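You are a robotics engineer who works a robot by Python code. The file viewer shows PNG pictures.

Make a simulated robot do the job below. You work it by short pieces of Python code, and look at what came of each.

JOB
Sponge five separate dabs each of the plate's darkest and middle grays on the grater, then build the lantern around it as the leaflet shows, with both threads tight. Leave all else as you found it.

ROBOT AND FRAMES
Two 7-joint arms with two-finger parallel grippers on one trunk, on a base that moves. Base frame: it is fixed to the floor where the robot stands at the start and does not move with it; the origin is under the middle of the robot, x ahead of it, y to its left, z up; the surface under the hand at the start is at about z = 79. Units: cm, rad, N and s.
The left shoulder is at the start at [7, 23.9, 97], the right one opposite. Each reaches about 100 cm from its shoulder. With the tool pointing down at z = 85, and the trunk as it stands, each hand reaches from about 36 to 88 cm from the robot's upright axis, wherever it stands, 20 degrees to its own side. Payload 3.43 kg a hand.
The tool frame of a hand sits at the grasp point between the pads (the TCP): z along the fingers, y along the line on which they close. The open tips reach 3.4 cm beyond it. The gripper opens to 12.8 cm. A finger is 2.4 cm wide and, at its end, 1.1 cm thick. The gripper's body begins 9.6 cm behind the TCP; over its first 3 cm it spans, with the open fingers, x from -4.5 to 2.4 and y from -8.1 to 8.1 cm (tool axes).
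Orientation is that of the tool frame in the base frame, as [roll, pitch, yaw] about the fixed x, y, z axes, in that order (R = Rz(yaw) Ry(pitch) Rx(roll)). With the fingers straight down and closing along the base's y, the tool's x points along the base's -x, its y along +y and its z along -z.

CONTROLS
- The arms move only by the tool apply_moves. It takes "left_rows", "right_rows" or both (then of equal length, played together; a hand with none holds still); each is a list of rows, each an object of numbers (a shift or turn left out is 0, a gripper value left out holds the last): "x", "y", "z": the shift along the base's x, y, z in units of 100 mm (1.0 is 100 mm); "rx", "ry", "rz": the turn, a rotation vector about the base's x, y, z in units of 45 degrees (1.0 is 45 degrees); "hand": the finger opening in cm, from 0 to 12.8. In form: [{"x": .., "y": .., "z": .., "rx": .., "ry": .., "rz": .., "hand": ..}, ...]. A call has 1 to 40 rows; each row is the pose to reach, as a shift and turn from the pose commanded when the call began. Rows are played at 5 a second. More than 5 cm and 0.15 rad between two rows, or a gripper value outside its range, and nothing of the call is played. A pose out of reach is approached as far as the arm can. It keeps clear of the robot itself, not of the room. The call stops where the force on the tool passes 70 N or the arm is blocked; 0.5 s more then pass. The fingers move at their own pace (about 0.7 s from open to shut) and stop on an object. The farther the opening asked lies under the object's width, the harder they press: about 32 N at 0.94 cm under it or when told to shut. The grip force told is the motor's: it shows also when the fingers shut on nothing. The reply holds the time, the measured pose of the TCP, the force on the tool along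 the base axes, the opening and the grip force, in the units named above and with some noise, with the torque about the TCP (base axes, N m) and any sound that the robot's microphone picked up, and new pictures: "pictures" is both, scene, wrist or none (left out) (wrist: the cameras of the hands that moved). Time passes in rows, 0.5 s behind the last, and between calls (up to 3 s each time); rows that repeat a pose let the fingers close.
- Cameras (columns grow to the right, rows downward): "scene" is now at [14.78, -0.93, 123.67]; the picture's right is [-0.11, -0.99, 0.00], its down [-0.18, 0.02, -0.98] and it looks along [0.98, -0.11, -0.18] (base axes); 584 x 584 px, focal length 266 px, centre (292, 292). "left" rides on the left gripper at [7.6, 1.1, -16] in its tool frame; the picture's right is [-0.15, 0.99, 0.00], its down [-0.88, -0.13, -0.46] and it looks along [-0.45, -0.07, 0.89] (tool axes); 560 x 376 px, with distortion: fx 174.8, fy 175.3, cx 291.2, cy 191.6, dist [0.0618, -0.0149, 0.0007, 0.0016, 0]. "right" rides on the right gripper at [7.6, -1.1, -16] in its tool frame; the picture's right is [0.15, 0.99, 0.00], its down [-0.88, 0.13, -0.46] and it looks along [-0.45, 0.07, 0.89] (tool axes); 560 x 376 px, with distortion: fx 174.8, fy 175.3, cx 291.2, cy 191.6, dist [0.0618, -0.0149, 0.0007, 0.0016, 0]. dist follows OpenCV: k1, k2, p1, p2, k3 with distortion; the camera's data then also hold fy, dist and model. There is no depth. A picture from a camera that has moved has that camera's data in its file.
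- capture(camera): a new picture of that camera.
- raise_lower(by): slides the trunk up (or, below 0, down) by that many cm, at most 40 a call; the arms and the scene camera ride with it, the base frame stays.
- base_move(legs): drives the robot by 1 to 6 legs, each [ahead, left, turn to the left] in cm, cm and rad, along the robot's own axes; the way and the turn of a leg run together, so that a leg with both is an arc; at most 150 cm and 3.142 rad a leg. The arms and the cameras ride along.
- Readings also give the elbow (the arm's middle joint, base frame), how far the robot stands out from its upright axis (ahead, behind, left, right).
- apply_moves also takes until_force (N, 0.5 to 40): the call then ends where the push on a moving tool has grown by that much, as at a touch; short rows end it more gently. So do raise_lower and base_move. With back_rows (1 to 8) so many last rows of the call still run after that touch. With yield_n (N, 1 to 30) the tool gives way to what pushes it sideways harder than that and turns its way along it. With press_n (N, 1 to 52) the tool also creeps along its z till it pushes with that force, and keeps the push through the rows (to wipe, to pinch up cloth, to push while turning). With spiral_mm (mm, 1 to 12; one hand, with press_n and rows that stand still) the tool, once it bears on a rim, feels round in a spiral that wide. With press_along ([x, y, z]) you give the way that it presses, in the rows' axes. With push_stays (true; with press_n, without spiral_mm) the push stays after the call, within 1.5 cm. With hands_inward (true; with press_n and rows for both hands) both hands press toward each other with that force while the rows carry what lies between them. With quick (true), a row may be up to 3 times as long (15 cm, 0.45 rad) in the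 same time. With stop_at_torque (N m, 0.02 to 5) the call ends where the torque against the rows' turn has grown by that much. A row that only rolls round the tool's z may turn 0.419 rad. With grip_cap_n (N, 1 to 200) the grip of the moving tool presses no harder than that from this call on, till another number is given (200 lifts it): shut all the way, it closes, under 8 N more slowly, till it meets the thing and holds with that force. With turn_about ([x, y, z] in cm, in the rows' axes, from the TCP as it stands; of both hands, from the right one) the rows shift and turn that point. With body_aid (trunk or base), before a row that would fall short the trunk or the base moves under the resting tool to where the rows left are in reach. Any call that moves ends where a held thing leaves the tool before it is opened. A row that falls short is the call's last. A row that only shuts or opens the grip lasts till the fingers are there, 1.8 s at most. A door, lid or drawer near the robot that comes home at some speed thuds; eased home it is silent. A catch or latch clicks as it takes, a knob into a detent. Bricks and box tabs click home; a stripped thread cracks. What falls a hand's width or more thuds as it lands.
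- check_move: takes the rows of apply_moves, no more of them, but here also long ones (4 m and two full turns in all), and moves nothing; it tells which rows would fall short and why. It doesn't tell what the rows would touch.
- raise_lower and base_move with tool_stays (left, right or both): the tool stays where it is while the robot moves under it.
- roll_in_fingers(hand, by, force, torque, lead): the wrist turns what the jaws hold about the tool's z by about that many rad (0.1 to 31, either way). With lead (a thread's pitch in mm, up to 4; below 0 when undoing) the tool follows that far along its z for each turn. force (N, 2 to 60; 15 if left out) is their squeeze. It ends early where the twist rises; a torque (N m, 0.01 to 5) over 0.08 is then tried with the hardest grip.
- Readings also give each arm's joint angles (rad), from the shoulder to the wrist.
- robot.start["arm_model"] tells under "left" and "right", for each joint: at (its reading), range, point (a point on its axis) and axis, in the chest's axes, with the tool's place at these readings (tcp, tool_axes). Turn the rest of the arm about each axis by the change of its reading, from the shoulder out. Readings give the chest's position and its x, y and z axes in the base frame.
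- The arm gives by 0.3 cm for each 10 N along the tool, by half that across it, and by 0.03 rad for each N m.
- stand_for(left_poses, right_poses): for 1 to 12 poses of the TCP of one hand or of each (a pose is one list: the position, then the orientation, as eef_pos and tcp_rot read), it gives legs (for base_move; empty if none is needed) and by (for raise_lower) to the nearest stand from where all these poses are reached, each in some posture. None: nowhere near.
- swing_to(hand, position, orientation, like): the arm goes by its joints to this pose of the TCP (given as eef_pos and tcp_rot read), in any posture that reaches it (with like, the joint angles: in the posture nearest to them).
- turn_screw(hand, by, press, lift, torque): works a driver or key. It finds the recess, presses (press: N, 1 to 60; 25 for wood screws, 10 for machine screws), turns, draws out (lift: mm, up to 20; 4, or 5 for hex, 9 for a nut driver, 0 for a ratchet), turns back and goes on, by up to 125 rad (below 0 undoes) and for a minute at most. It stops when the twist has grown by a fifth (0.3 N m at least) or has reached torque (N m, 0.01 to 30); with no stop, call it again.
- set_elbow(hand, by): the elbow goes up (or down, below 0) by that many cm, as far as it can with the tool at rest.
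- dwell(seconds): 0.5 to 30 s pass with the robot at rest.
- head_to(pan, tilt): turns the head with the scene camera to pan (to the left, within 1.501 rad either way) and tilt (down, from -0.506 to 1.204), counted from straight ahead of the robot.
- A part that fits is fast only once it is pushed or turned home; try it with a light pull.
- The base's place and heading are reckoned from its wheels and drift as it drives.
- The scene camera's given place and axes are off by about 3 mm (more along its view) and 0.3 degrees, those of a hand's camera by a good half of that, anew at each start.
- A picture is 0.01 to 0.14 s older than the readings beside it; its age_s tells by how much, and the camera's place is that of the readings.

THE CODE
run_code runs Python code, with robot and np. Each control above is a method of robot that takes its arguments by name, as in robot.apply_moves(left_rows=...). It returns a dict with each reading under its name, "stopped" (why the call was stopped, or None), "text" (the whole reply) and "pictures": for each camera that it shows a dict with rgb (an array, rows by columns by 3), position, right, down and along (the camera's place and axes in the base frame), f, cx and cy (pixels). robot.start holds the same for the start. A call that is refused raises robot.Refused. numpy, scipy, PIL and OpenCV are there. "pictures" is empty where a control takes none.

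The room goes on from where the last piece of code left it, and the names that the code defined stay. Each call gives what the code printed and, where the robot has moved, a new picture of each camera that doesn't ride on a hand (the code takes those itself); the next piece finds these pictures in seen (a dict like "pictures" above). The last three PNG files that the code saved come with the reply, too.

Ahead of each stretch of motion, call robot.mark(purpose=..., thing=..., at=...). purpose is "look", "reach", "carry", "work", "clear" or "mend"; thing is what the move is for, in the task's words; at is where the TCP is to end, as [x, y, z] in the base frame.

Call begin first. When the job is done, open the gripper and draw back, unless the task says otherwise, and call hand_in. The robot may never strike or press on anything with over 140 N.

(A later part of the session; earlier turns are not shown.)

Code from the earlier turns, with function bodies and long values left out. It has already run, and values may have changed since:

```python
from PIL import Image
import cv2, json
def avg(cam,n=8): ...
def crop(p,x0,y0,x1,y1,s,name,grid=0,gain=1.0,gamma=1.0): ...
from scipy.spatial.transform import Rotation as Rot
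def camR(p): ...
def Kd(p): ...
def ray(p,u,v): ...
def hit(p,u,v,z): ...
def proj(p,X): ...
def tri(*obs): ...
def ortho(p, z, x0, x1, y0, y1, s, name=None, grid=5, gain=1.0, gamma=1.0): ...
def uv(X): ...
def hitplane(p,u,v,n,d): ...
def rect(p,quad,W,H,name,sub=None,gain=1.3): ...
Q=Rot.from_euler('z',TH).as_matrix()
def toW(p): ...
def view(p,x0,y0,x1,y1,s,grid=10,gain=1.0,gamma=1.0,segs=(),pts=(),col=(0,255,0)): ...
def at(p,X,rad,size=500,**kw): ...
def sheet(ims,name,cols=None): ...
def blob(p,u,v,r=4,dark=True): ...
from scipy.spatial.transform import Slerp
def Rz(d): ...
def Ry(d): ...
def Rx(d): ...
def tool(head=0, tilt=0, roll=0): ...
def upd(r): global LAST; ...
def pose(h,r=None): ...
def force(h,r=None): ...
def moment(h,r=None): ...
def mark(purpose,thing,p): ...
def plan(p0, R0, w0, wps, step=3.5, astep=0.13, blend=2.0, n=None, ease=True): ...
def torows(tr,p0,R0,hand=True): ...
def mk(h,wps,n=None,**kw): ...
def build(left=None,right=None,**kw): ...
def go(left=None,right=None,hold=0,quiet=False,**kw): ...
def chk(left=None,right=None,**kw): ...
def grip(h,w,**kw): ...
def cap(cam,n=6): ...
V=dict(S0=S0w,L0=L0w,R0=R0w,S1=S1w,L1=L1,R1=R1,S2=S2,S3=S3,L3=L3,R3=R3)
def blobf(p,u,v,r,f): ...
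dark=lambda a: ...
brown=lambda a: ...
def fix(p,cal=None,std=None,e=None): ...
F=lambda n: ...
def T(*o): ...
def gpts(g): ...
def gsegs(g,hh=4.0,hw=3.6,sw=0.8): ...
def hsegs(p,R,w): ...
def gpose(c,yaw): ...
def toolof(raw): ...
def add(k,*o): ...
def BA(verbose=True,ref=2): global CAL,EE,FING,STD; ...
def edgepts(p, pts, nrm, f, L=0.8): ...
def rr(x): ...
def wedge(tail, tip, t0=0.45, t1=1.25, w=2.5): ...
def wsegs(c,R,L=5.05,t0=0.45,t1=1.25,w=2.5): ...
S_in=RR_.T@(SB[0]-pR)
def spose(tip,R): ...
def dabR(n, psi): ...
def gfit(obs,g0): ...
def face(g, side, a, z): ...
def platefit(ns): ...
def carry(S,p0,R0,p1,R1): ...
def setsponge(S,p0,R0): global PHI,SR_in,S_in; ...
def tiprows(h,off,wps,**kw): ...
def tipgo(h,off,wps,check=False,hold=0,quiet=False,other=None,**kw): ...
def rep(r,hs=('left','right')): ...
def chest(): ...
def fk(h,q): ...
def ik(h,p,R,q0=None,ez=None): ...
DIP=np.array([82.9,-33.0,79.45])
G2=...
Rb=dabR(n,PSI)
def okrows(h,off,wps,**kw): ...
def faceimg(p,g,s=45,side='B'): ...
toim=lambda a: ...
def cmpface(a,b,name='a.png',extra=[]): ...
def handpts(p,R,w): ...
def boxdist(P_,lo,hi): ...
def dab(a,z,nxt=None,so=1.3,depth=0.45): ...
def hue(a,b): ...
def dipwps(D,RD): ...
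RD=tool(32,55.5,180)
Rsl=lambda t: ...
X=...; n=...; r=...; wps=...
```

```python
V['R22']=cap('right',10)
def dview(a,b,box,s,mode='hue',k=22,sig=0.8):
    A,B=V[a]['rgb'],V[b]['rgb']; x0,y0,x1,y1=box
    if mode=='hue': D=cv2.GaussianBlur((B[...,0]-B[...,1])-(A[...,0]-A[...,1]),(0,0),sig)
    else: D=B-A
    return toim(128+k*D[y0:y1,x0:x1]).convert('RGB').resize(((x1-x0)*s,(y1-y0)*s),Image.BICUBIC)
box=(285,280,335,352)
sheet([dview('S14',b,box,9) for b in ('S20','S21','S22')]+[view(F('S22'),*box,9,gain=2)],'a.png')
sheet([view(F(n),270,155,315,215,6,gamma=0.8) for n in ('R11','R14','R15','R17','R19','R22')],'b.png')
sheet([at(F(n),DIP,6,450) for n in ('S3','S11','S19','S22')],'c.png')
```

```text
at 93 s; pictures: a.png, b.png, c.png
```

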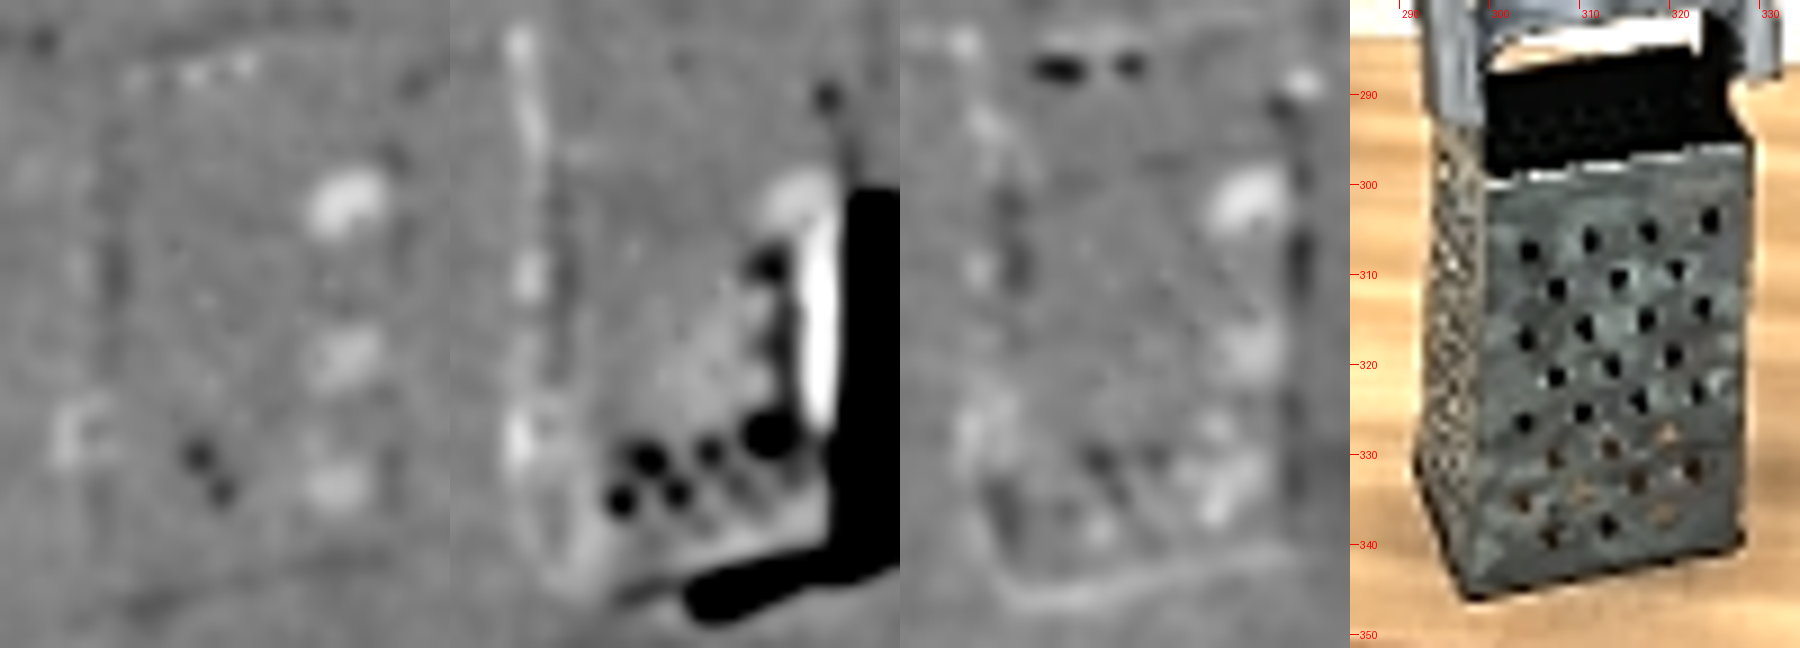

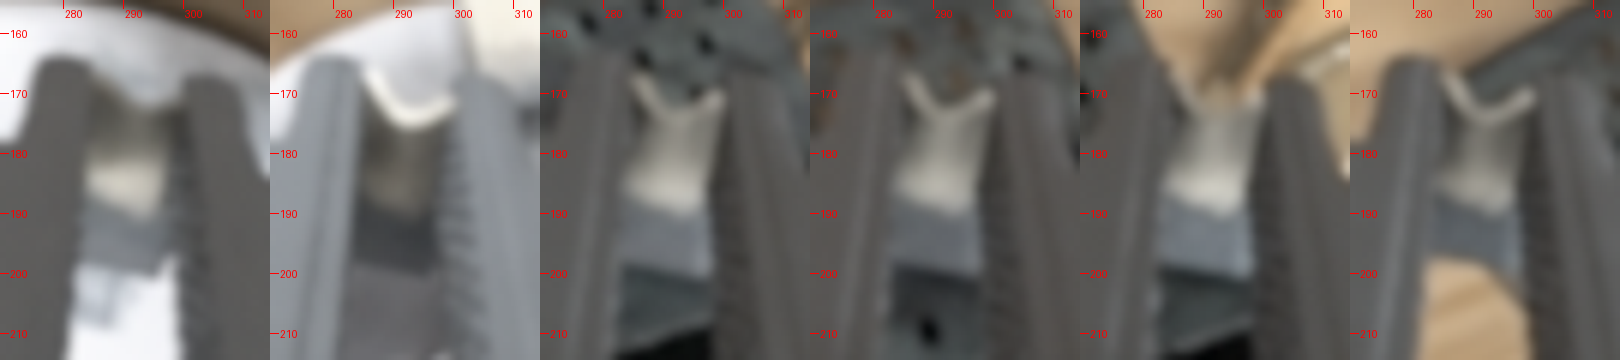

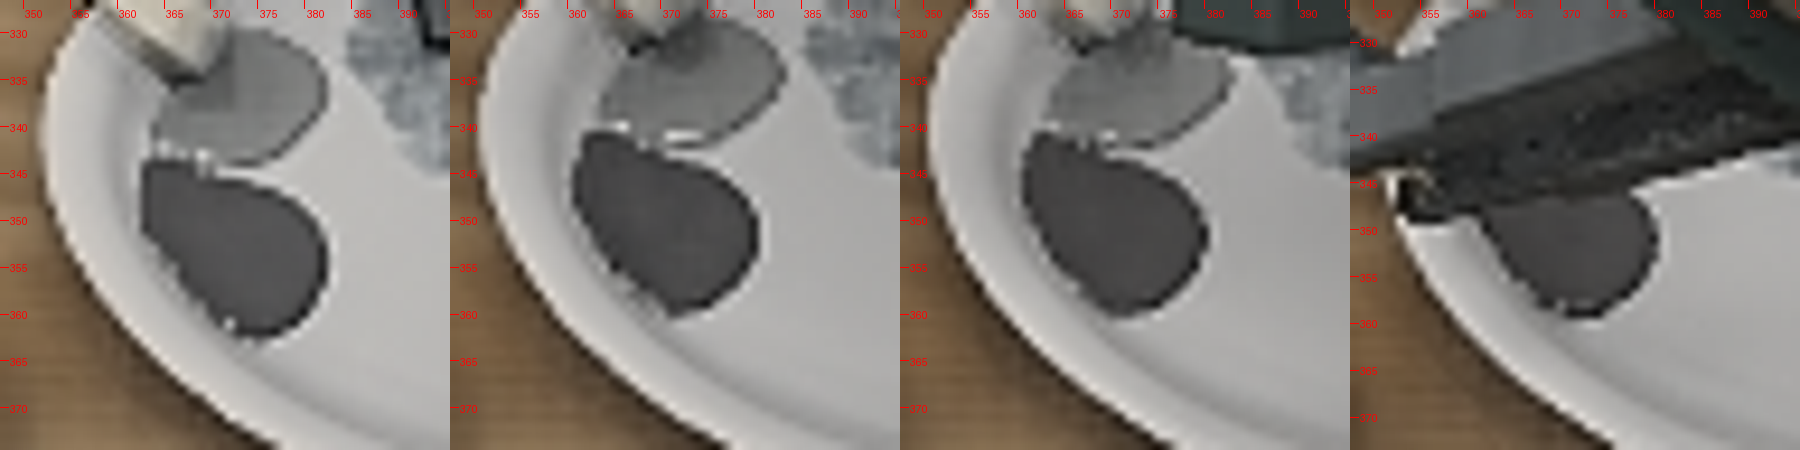

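```python
V['L22']=cap('left',10)
sheet([view(F(n),240,60,350,200,5,gamma=0.8) for n in ('L12','L13','L22')],'a.png')
view(F('R22'),230,60,420,240,6,gamma=0.7).save('b.png')
A=[faceimg(F(n),G2,side='R') for n in ('S14','S20','S22')]
f=lambda A:cv2.GaussianBlur(A,(0,0),10)
sheet([toim(2*a) for a in A]+[toim(128+8*f(A[2]-A[0]))],'c.png')
```

```text
at 93 s; pictures: a.png, b.png, c.png
```

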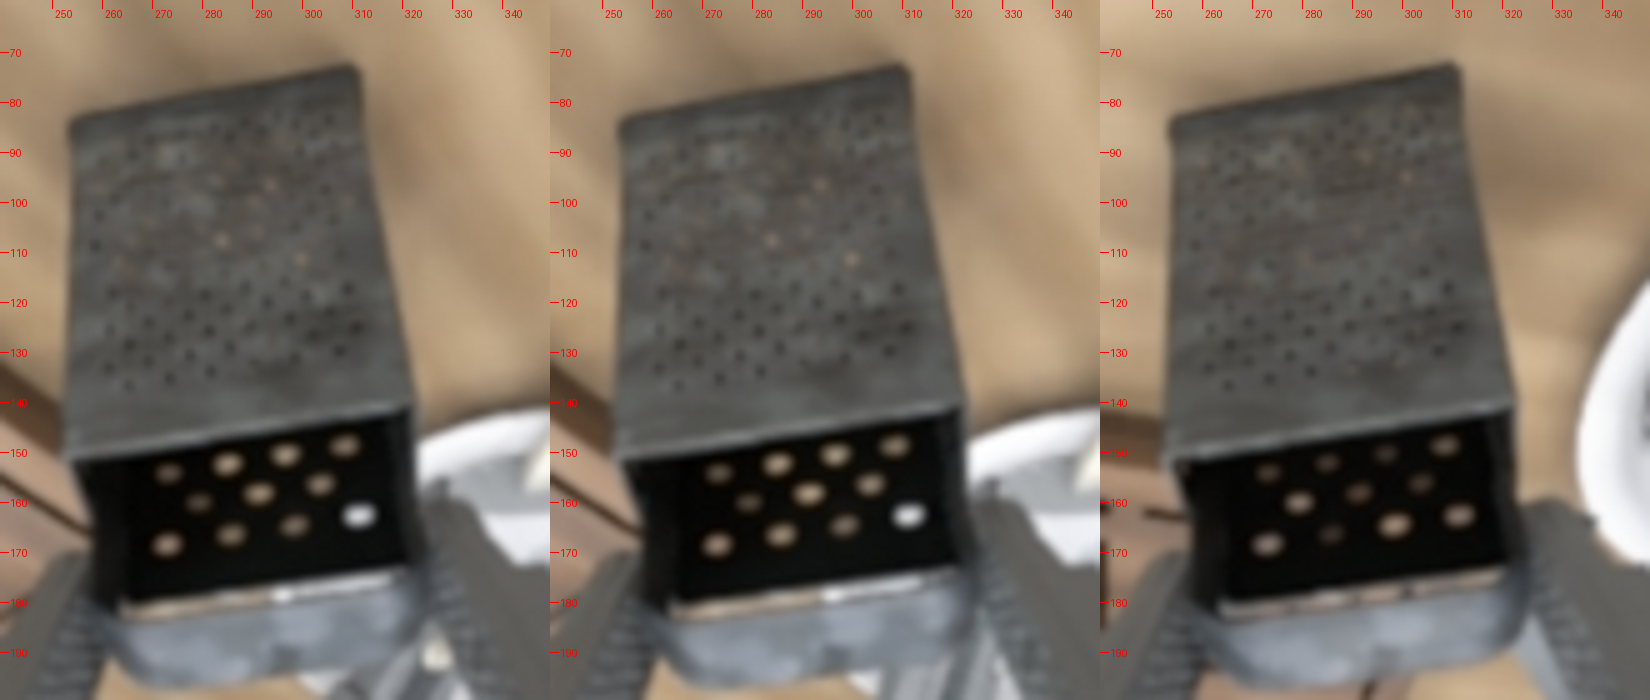

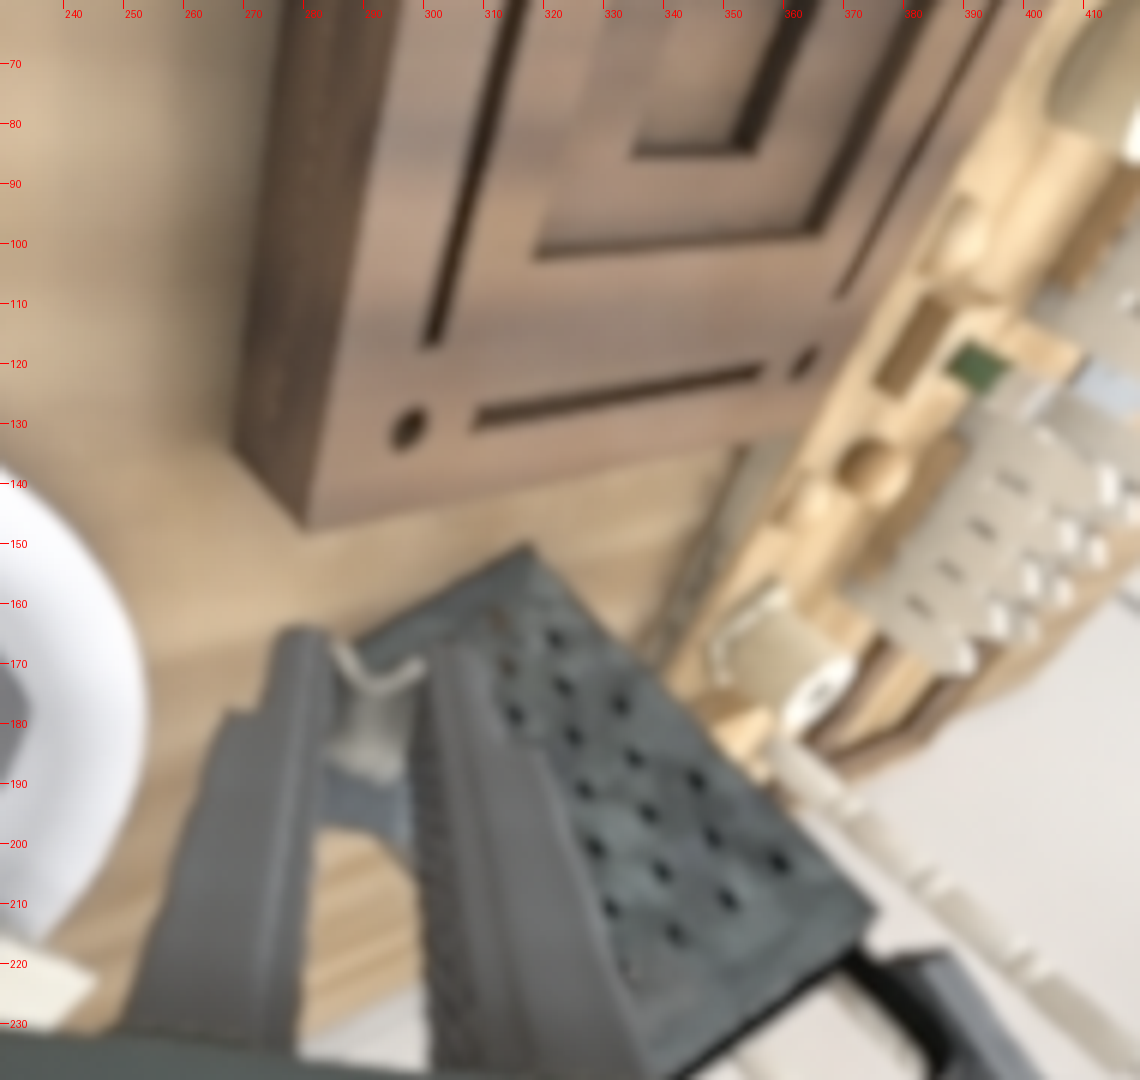

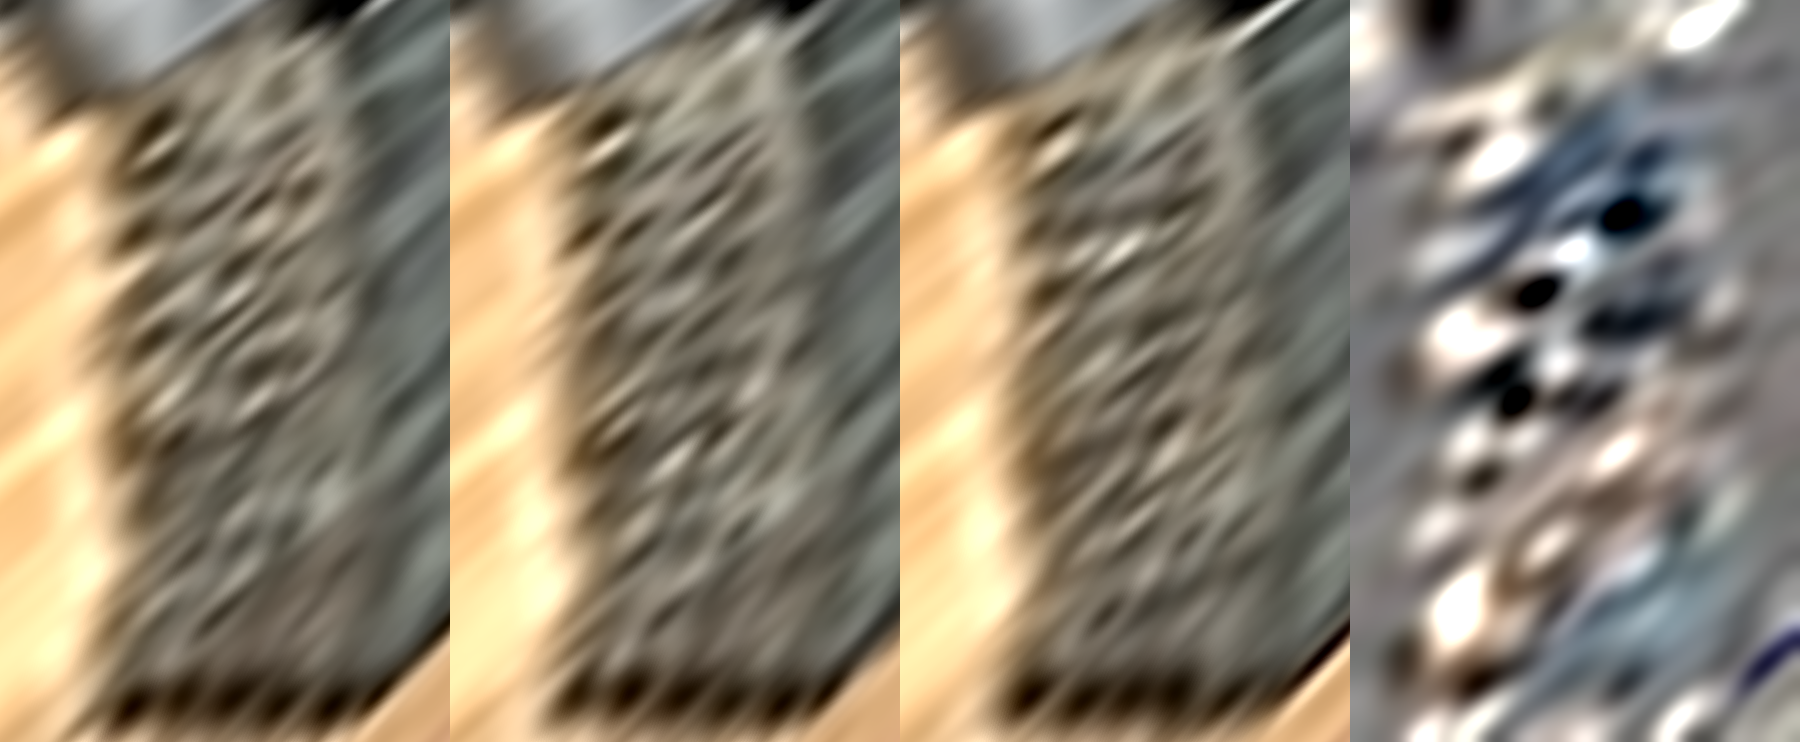

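```python
X,n=face(G2,'B',-0.2,10.6)
mark('mend','dark dabs on the grater',spose(X,Rb)[0])
r=tipgo('right',S_in,[(X+2.5*n+[0,-1,-0.5],Rb),(X+1.2*n,Rb)],step=2,blend=0.4)
r=dab(-0.2,10.6,(-0.2,5.4),depth=0.35)
V['S23']=cap('scene',16)
cmpface('S14','S23',extra=[hue('S14','S23')])
```

```text
right t 94.8 p [ 79.27 -20.13  91.85] z [ 0.308  0.549 -0.777] xhead 5.5 F [-0.3  0.5 -1.2]  M [ 0.03 -0.03 -0.01] w 1.57 g 0.2 elb [ 61. -61. 126.] q [ 2.02  0.49 -2.18  2.   -1.74  0.44 -1.73]
dab -0.2 10.6 F.n 1.17 None
at 98 s; pictures: scene, a.png
```

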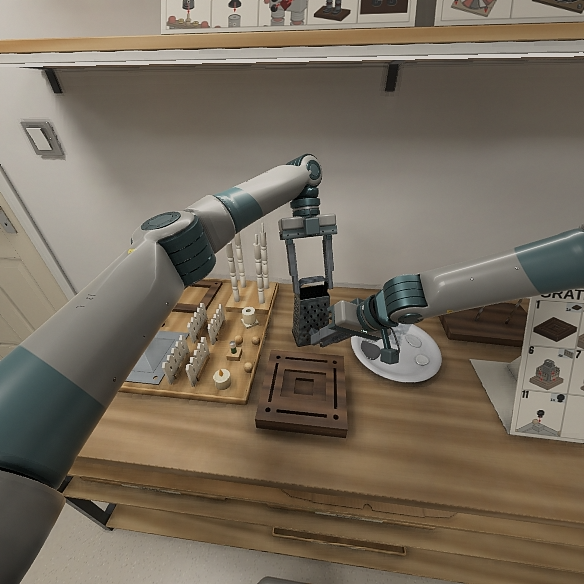

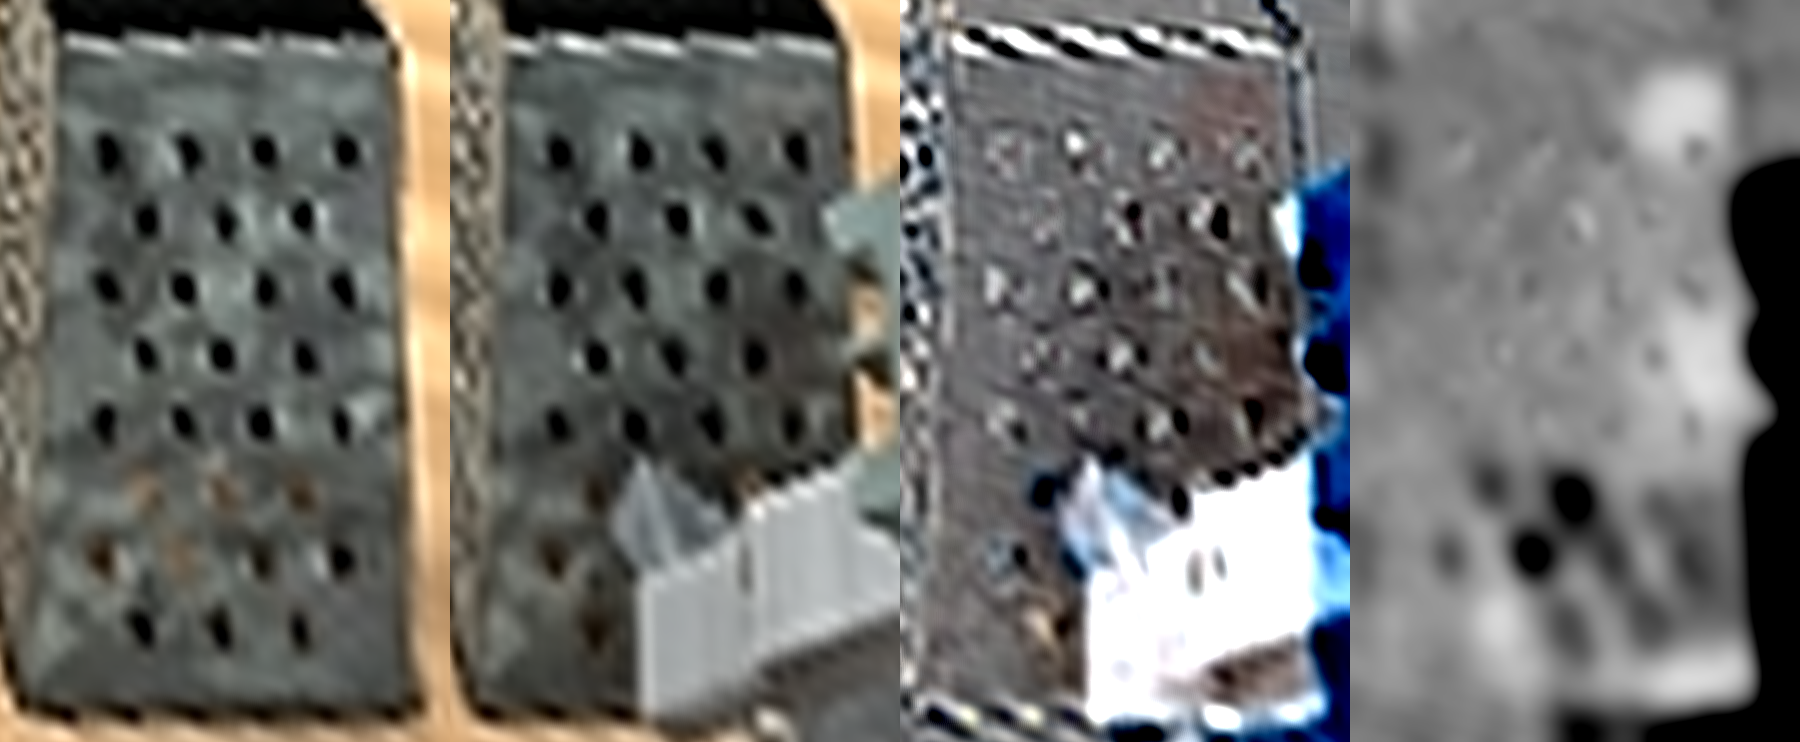

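```python
p=F('S19'); im=ortho(p,79.45,77,95,-41,-27,40,grid=2); im.save('b.png')
a=np.array(ortho(p,79.45,77,88,-38,-28,20,grid=0)).mean(2); m=a<85
ii,jj=np.nonzero(m); print('puddle',88-(ii.mean()+.5)/20,-28-(jj.mean()+.5)/20,m.sum()/400)
DIP=np.array([83.0,-32.5,79.45]); RD=tool(30,57,180)
X,n=face(G2,'B',-0.2,5.4)
wps=[(X+2.0*n+[0,-1.5,1.5],Rb),([81,-26,87.5],Rsl(0.7)),([82,-31,85.5],Rsl(0.25)),(DIP+[0,0,2.5],RD),(DIP+[0,0,1.2],RD)]
if okrows('right',S_in,wps+[(DIP+[0,0,-0.8],RD)],blend=0.8):
    mark('mend','darkest gray',spose(DIP+[0,0,-0.8],RD)[0])
    r=tipgo('right',S_in,wps,blend=0.8)
    V['R24a']=cap('right'); V['S24a']=cap('scene')
    r=tipgo('right',S_in,[(DIP+[0,0,-0.8],RD)],step=0.4,hold=5)
    V['R24']=cap('right'); V['S24']=cap('scene',16)
    r=tipgo('right',S_in,[(DIP+[0,0,1.5],RD)],step=0.4,hold=1)
    V['R24b']=cap('right'); V['S24b']=cap('scene')
    sheet([view(F(n),270,155,315,215,6,gamma=0.6).resize((360,480)) for n in ('R24a','R24','R24b')]+[view(F(n),357,325,393,365,10,gain=1.7) for n in ('S24a','S24','S24b')],'c.png',3)
    cmpface('S14','S24',extra=[hue('S14','S24')])
```

```text
puddle 82.20532868941353 -31.804248352381748 29.9675
right t 103.5 p [ 81.07 -33.66  85.7 ] z [ 0.726  0.424 -0.542] xhead -149.7 F [-0.7  0.8  0.9]  M [ 0.02 -0.02 -0.01] w 1.57 g 0.8 elb [ 50. -75.  96.] q [ 1.01  0.89 -1.24  2.24 -2.67  0.99  0.93]
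right t 106.2 p [ 81.14 -33.37  83.74] z [ 0.729  0.418 -0.542] xhead -150.4 F [ 0.2 -0.5  0.7] Fm [ 0.09 -0.36  1.96] M [ 0.   -0.04  0.  ] w 1.57 g 1.7 elb [ 50. -74.  94.] q [ 0.96  0.87 -1.23  2.21 -2.72  0.97  0.94]
right t 108.1 p [ 81.24 -33.77  85.94] z [ 0.723  0.419 -0.55 ] xhead -149.9 F [ 0.  -0.7  0.6]  M [-0.02  0.04  0.03] w 1.57 g 0.8 elb [ 51. -74.  96.] q [ 1.01  0.88 -1.22  2.23 -2.64  1.    0.92]
at 108 s; pictures: scene, b.png, c.png, a.png
```

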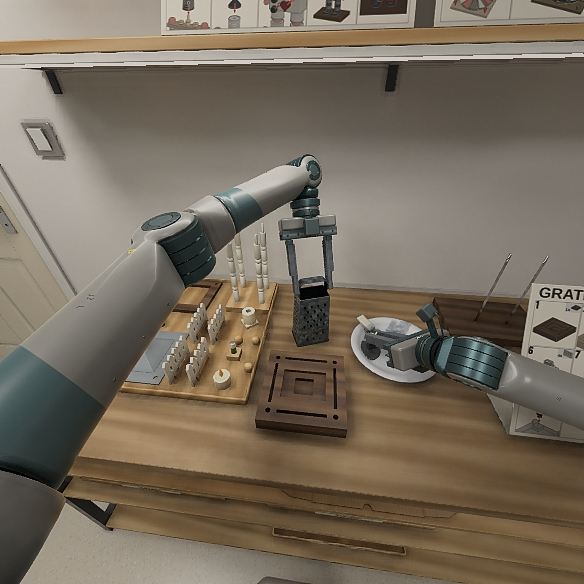

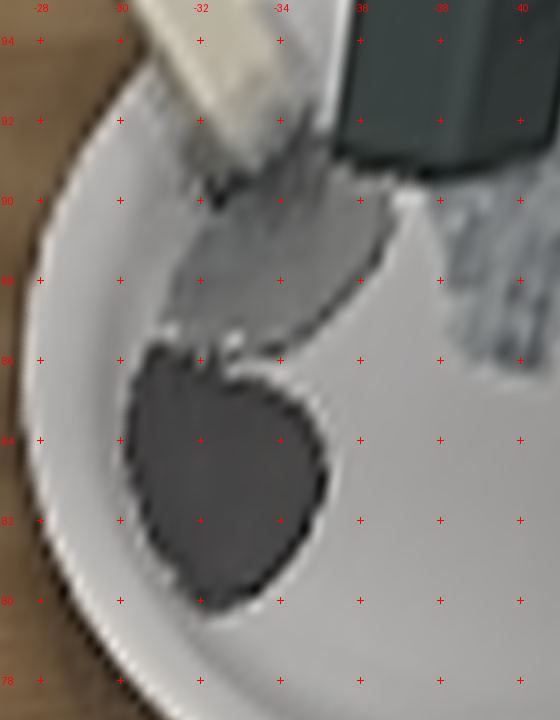

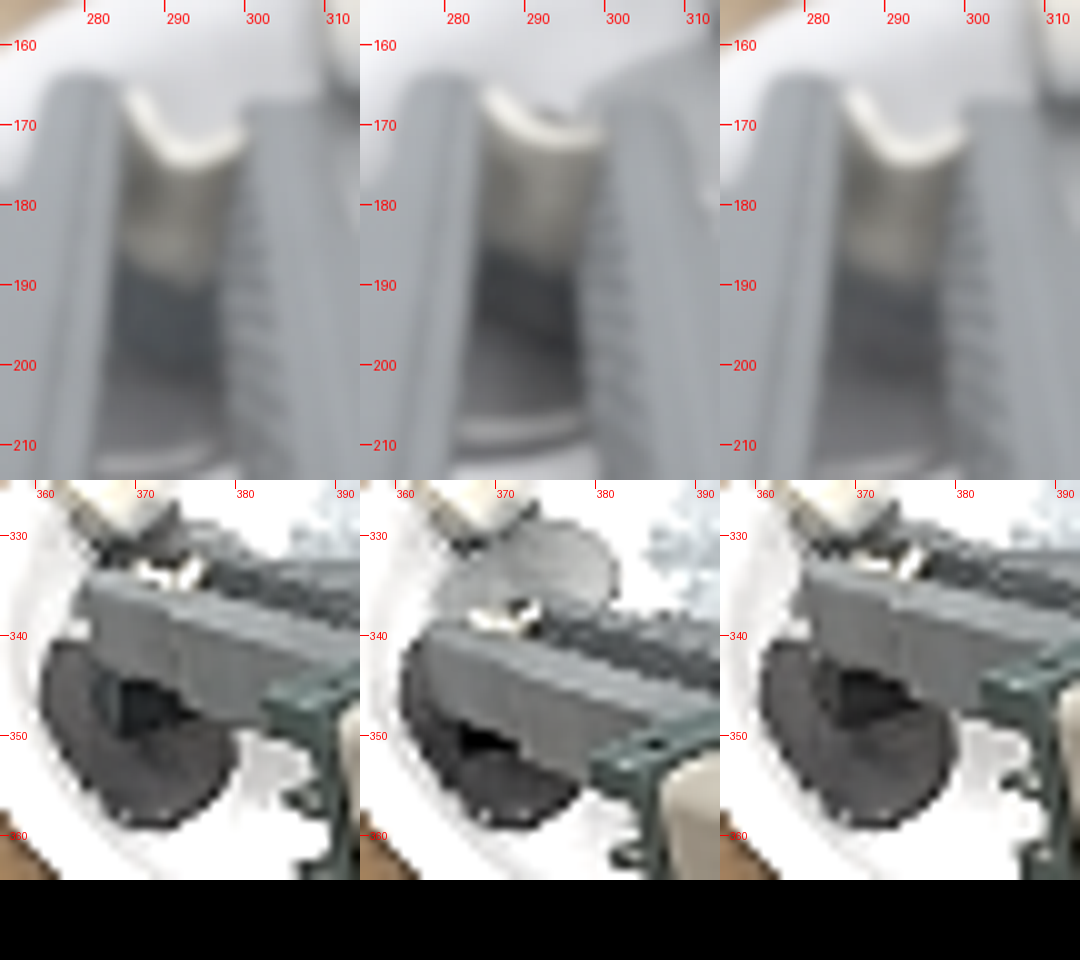

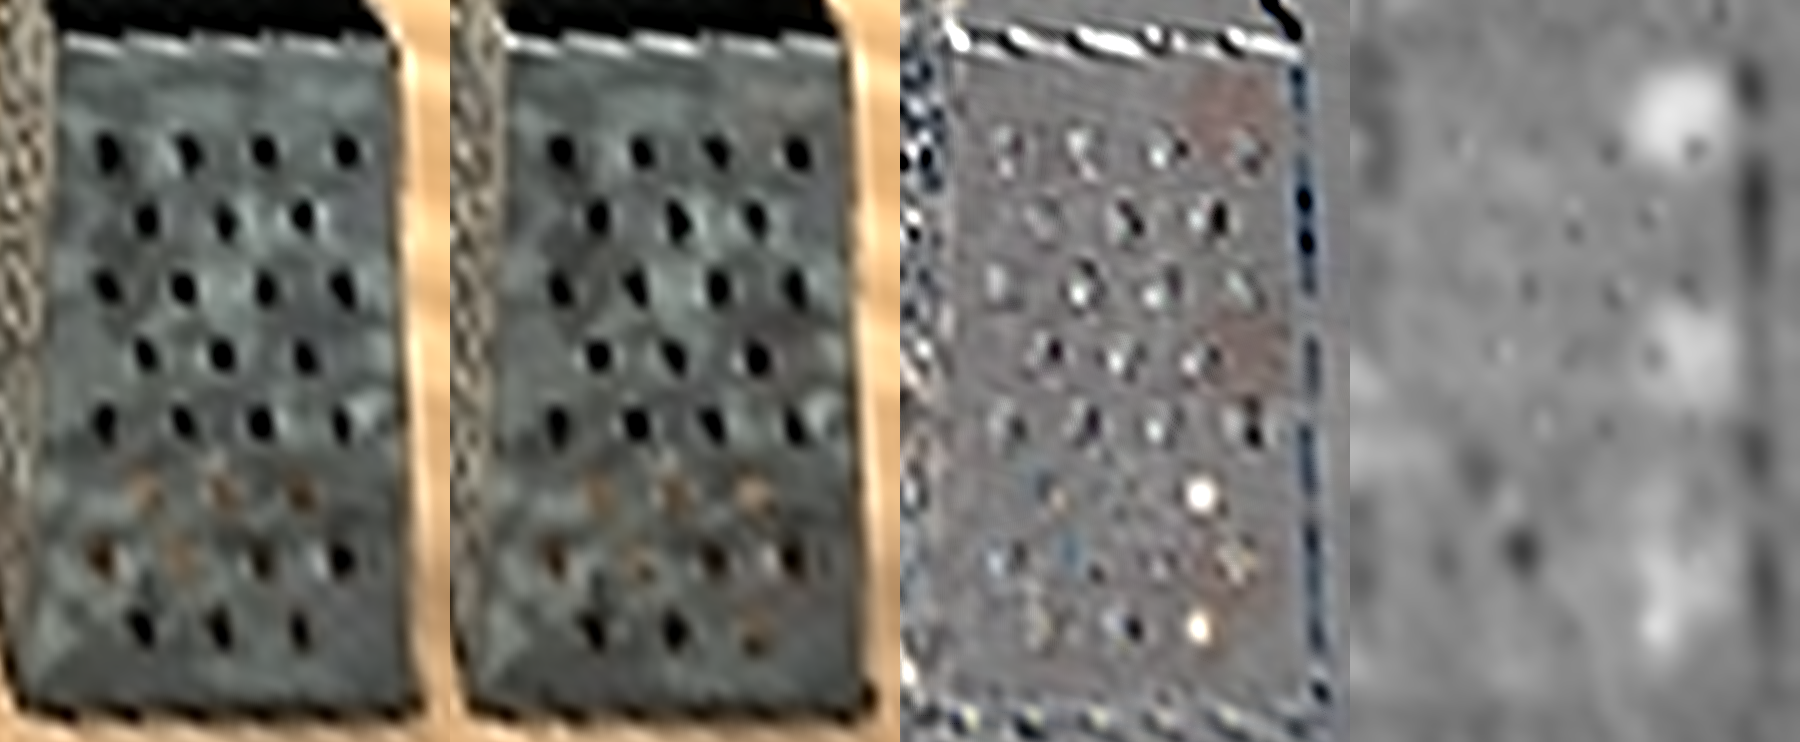

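```python
def tiphue(n):
    a=V[n]['rgb'][192:198,286:294].reshape(-1,3).mean(0); return a.round(0),round(float((a[2]-a[0])/a.mean()),3)
print({n:tiphue(n) for n in ('R11','R12','R13','R14','R15','R17','R19','R22','R24a','R24','R24b')})
X,n=face(G2,'B',-2.4,13.2)
wps=[([82.3,-31.5,86],Rsl(0.2)),([80.0,-22,91],Rsl(0.85)),(X+2.2*n,Rb),(X+1.2*n,Rb)]
if okrows('right',S_in,wps,blend=0.8):
    mark('work','dark dabs on the grater',spose(X,Rb)[0])
    r=tipgo('right',S_in,wps,blend=0.8)
    V['R25']=cap('right'); print(tiphue('R25'))
    r=dab(-2.4,13.2,(-2.4,5.7),so=1.2,depth=0.35)
    V['S25']=cap('scene',16); V['R26']=cap('right'); print(tiphue('R26'))
    cmpface('S14','S25',extra=[hue('S14','S25')])
```

```text
{'R11': (array([104., 109., 114.], dtype=float32), 0.094), 'R12': (array([46., 48., 50.], dtype=float32), 0.08), 'R13': (array([33., 34., 37.], dtype=float32), 0.127), 'R14': (array([47., 49., 51.], dtype=float32), 0.08), 'R15': (array([90., 95., 99.], dtype=float32), 0.101), 'R17': (array([77., 81., 85.], dtype=float32), 0.102), 'R19': (array([ 94., 102., 108.], dtype=float32), 0.134), 'R22': (array([74., 78., 81.], dtype=float32), 0.087), 'R24a': (array([36., 39., 43.], dtype=float32), 0.167), 'R24': (array([26., 26., 28.], dtype=float32), 0.078), 'R24b': (array([39., 40., 43.], dtype=float32), 0.094)}
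right t 113.2 p [ 78.52 -17.82  94.59] z [ 0.306  0.545 -0.78 ] xhead 5.6 F [ 0.2 -0.4 -0.2]  M [0.03 0.04 0.02] w 1.57 g 1.0 elb [ 62. -61. 125.] q [ 2.    0.49 -2.06  2.   -1.71  0.56 -1.72]
(array([ 94.,  97., 101.], dtype=float32), 0.07)
dab -2.4 13.2 F.n 1.06 None
(array([83., 85., 89.], dtype=float32), 0.075)
at 117 s; pictures: scene, a.png
```

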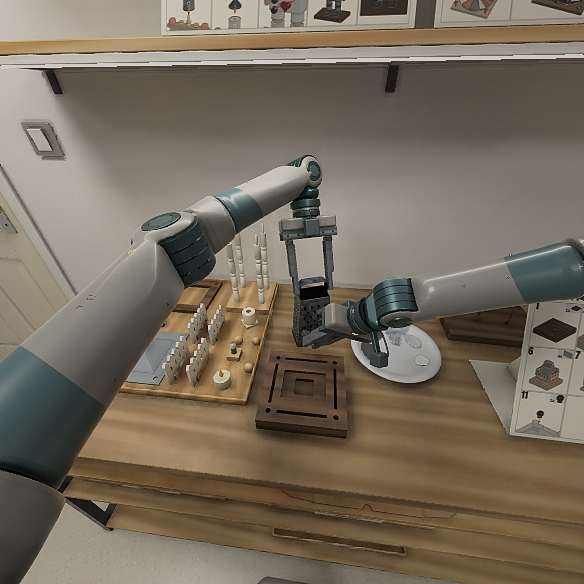

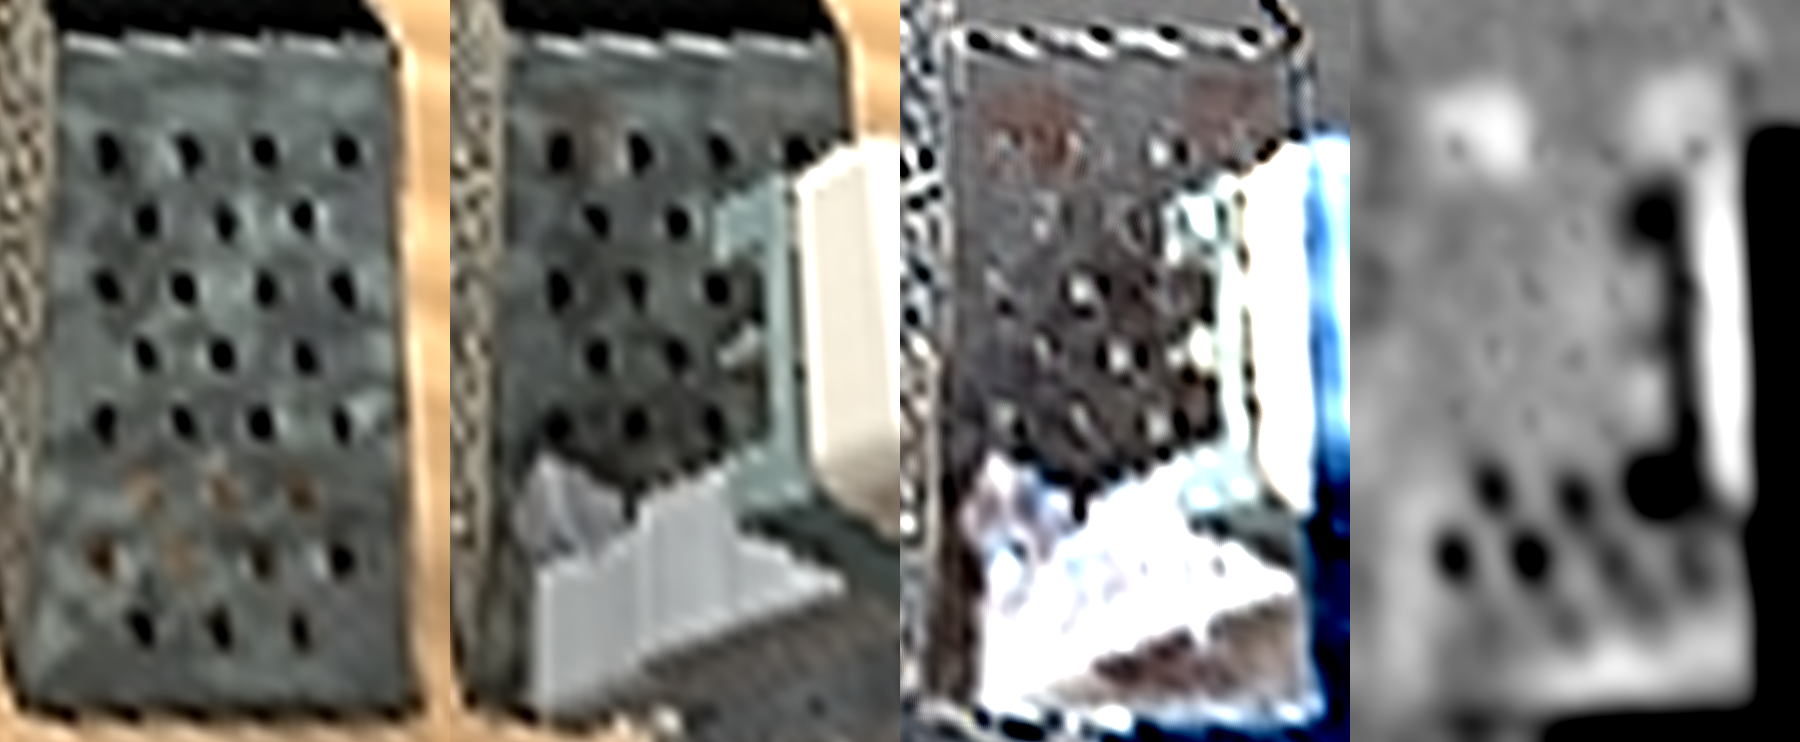

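```python
r=dab(-2.4,5.7,depth=0.35)
X,n=face(G2,'B',-2.4,5.7)
wps=[(X+1.2*n,Rb),(X+1.8*n+[0,-1,2.0],Rb),([81,-27,87.5],Rsl(0.8)),([83,-34,87],Rsl(0.45))]
mark('carry','dark sponge',spose(*wps[-1])[0])
r=tipgo('right',S_in,wps,blend=0.3,step=2.5)
V['S27']=cap('scene',24); V['R27']=cap('right'); print(tiphue('R27'))
cmpface('S14','S27',extra=[hue('S14','S27')])
def dabstat(a,b,spots,r=0.75):
    A,B=faceimg(F(a),G2),faceimg(F(b),G2); s=45
    ii,jj=np.mgrid[0:A.shape[0],0:A.shape[1]]; aa=jj/s-5; zz=16-ii/s
    ok=(cv2.erode(A.mean(2),np.ones((15,15)))>32)&(cv2.erode(B.mean(2),np.ones((15,15)))>32)
    for sp in spots:
        m=((aa-sp[0])**2+(zz-sp[1])**2<r*r)&ok
        print(sp,'before',A[m].mean(0).round(1),'after',B[m].mean(0).round(1),'sd',A[m].mean(1).std().round(1),B[m].mean(1).std().round(1))
dabstat('S14','S27',[(2.35,13.4),(2.5,8),(2.4,3),(-2.2,13.2),(-2.2,5.7),(0,10.5),(-2.3,9.5),(0,2)])
```

```text
dab -2.4 5.7 F.n 0.74 None
right t 121.9 p [ 79.24 -34.32  91.04] z [ 0.537  0.646 -0.542] xhead -59.7 F [-0.6 -0.3 -0.2]  M [ 0.01 -0.01  0.02] w 1.57 g 1.5 elb [ 50. -79. 109.] q [ 1.53  1.04 -1.72  2.18 -2.2   0.51 -0.38]
(array([49., 50., 52.], dtype=float32), 0.043)
(2.35, 13.4) before [55.8 60.7 59. ] after [57.  57.4 54.7] sd 6.0 5.5
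(2.5, 8) before [45.1 47.7 46.7] after [45.2 44.6 42.6] sd 5.3 4.6
(2.4, 3) before [50.1 51.  50. ] after [48.4 46.4 44. ] sd 9.2 8.2
(-2.2, 13.2) before [46.8 50.5 48.7] after [45.2 43.3 39.8] sd 7.1 5.4
(-2.2, 5.7) before [47.2 47.3 44.5] after [46.  42.6 38.5] sd 4.6 4.1
(0, 10.5) before [59.8 63.7 61.2] after [60.1 63.8 61.5] sd 6.5 7.4
(-2.3, 9.5) before [39.6 41.1 39. ] after [39.6 40.7 38.4] sd 4.3 4.4
(0, 2) before [45.7 47.8 45.2] after [45.8 46.9 44.4] sd 3.2 4.3
at 122 s; pictures: scene, a.png
```

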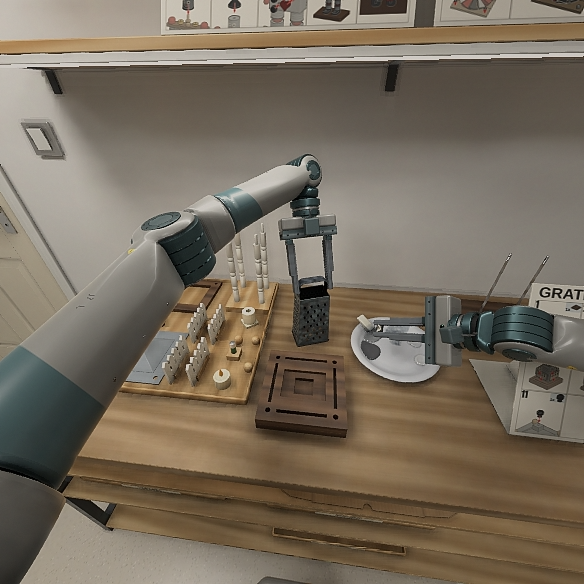

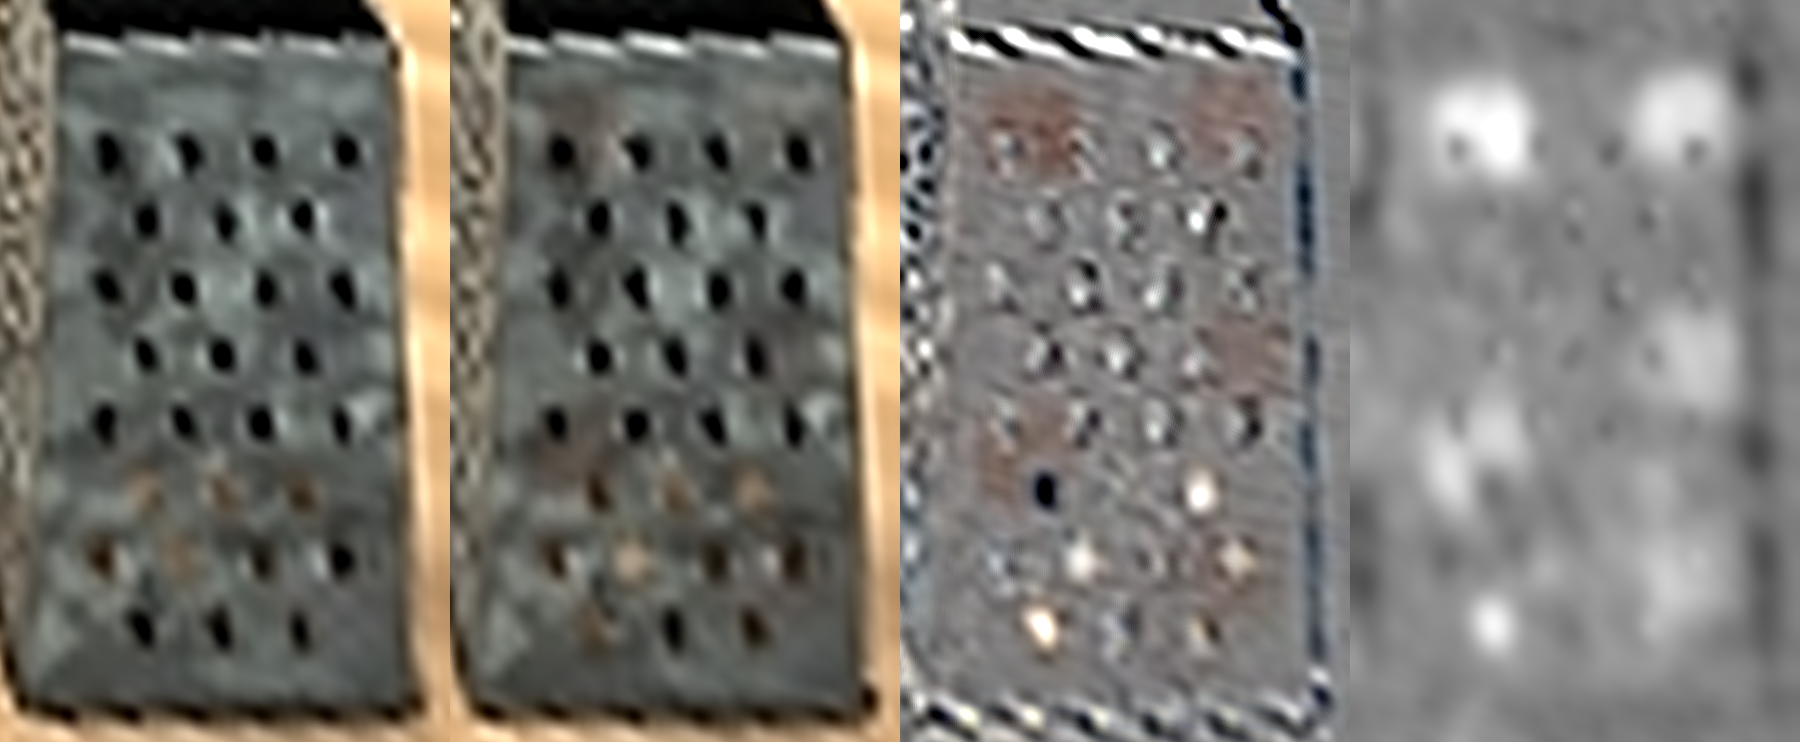

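```python
for n in ('R11','R12','R13','R14','R15','R17','R19','R22','R24a','R24','R24b','R25','R26','R27'):
    a=V[n]['rgb']; t=a[192:197,286:294].reshape(-1,3).mean(0); c=a[182:186,287:294].reshape(-1,3).mean(0)
    print(n,t.round(0),c.round(0),'ratio',(t/c).round(3),'hue %.3f'%np.log((t[2]/c[2])/(t[0]/c[0])))
sheet([view(F(n),275,170,305,210,8,gamma=0.7,grid=0) for n in ('R11','R12','R14','R15','R17','R19','R22','R24a','R24b','R25','R26','R27')],'b.png',6)
A,B=faceimg(F('S14'),G2),faceimg(F('S27'),G2); s=45
ii,jj=np.mgrid[0:A.shape[0],0:A.shape[1]]; aa=jj/s-5; zz=16-ii/s
Ab,Bb=cv2.GaussianBlur(A,(0,0),7),cv2.GaussianBlur(B,(0,0),7)
ok=(cv2.erode(A.mean(2),np.ones((21,21)))>28)&(cv2.erode(B.mean(2),np.ones((21,21)))>28)
for sp in [(2.35,13.4),(2.5,8),(2.4,3),(-2.2,13.2),(-2.2,5.7),(0,10.5),(0,14)]:
    m=((aa-sp[0])**2+(zz-sp[1])**2<0.85**2)&ok
    print(sp,m.sum(),np.polyfit(Ab[m].mean(1),Bb[m].mean(1),1).round(2))
sheet([toim(128+10*(Bb-Ab)),toim(128+10*(cv2.GaussianBlur(faceimg(F('S24'),G2),(0,0),7)-Ab)),toim(128+10*(cv2.GaussianBlur(faceimg(F('S20'),G2),(0,0),7)-Ab))],'a.png')
```

```text
R11 [103. 108. 113.] [174. 170. 158.] ratio [0.592 0.635 0.716] hue 0.191
R12 [46. 48. 50.] [86. 83. 76.] ratio [0.537 0.575 0.653] hue 0.195
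R13 [33. 35. 37.] [77. 75. 71.] ratio [0.426 0.46  0.525] hue 0.209
R14 [46. 48. 50.] [78. 75. 68.] ratio [0.589 0.64  0.735] hue 0.221
R15 [ 90.  95. 100.] [151. 148. 138.] ratio [0.595 0.639 0.722] hue 0.192
R17 [77. 81. 86.] [149. 147. 136.] ratio [0.518 0.555 0.628] hue 0.193
R19 [ 95. 102. 108.] [161. 159. 148.] ratio [0.585 0.641 0.728] hue 0.219
R22 [72. 77. 81.] [119. 116. 107.] ratio [0.608 0.665 0.756] hue 0.217
R24a [36. 40. 43.] [84. 82. 76.] ratio [0.434 0.484 0.563] hue 0.259
R24 [26. 26. 28.] [67. 66. 63.] ratio [0.382 0.393 0.44 ] hue 0.143
R24b [39. 41. 43.] [84. 82. 76.] ratio [0.468 0.495 0.569] hue 0.195
R25 [ 94.  97. 101.] [166. 163. 152.] ratio [0.567 0.594 0.666] hue 0.160
R26 [83. 86. 90.] [153. 150. 140.] ratio [0.542 0.568 0.639] hue 0.166
R27 [48. 49. 51.] [94. 91. 84.] ratio [0.514 0.537 0.605] hue 0.164
(2.35, 13.4) 3469 [0.92 2.21]
(2.5, 8) 2996 [ 1.   -2.71]
(2.4, 3) 2476 [ 0.94 -0.56]
(-2.2, 13.2) 2928 [0.83 3.19]
(-2.2, 5.7) 2600 [0.84 3.56]
(0, 10.5) 2479 [ 1.03 -1.45]
(0, 14) 4597 [ 1.04 -1.43]
at 122 s; pictures: b.png, a.png
```

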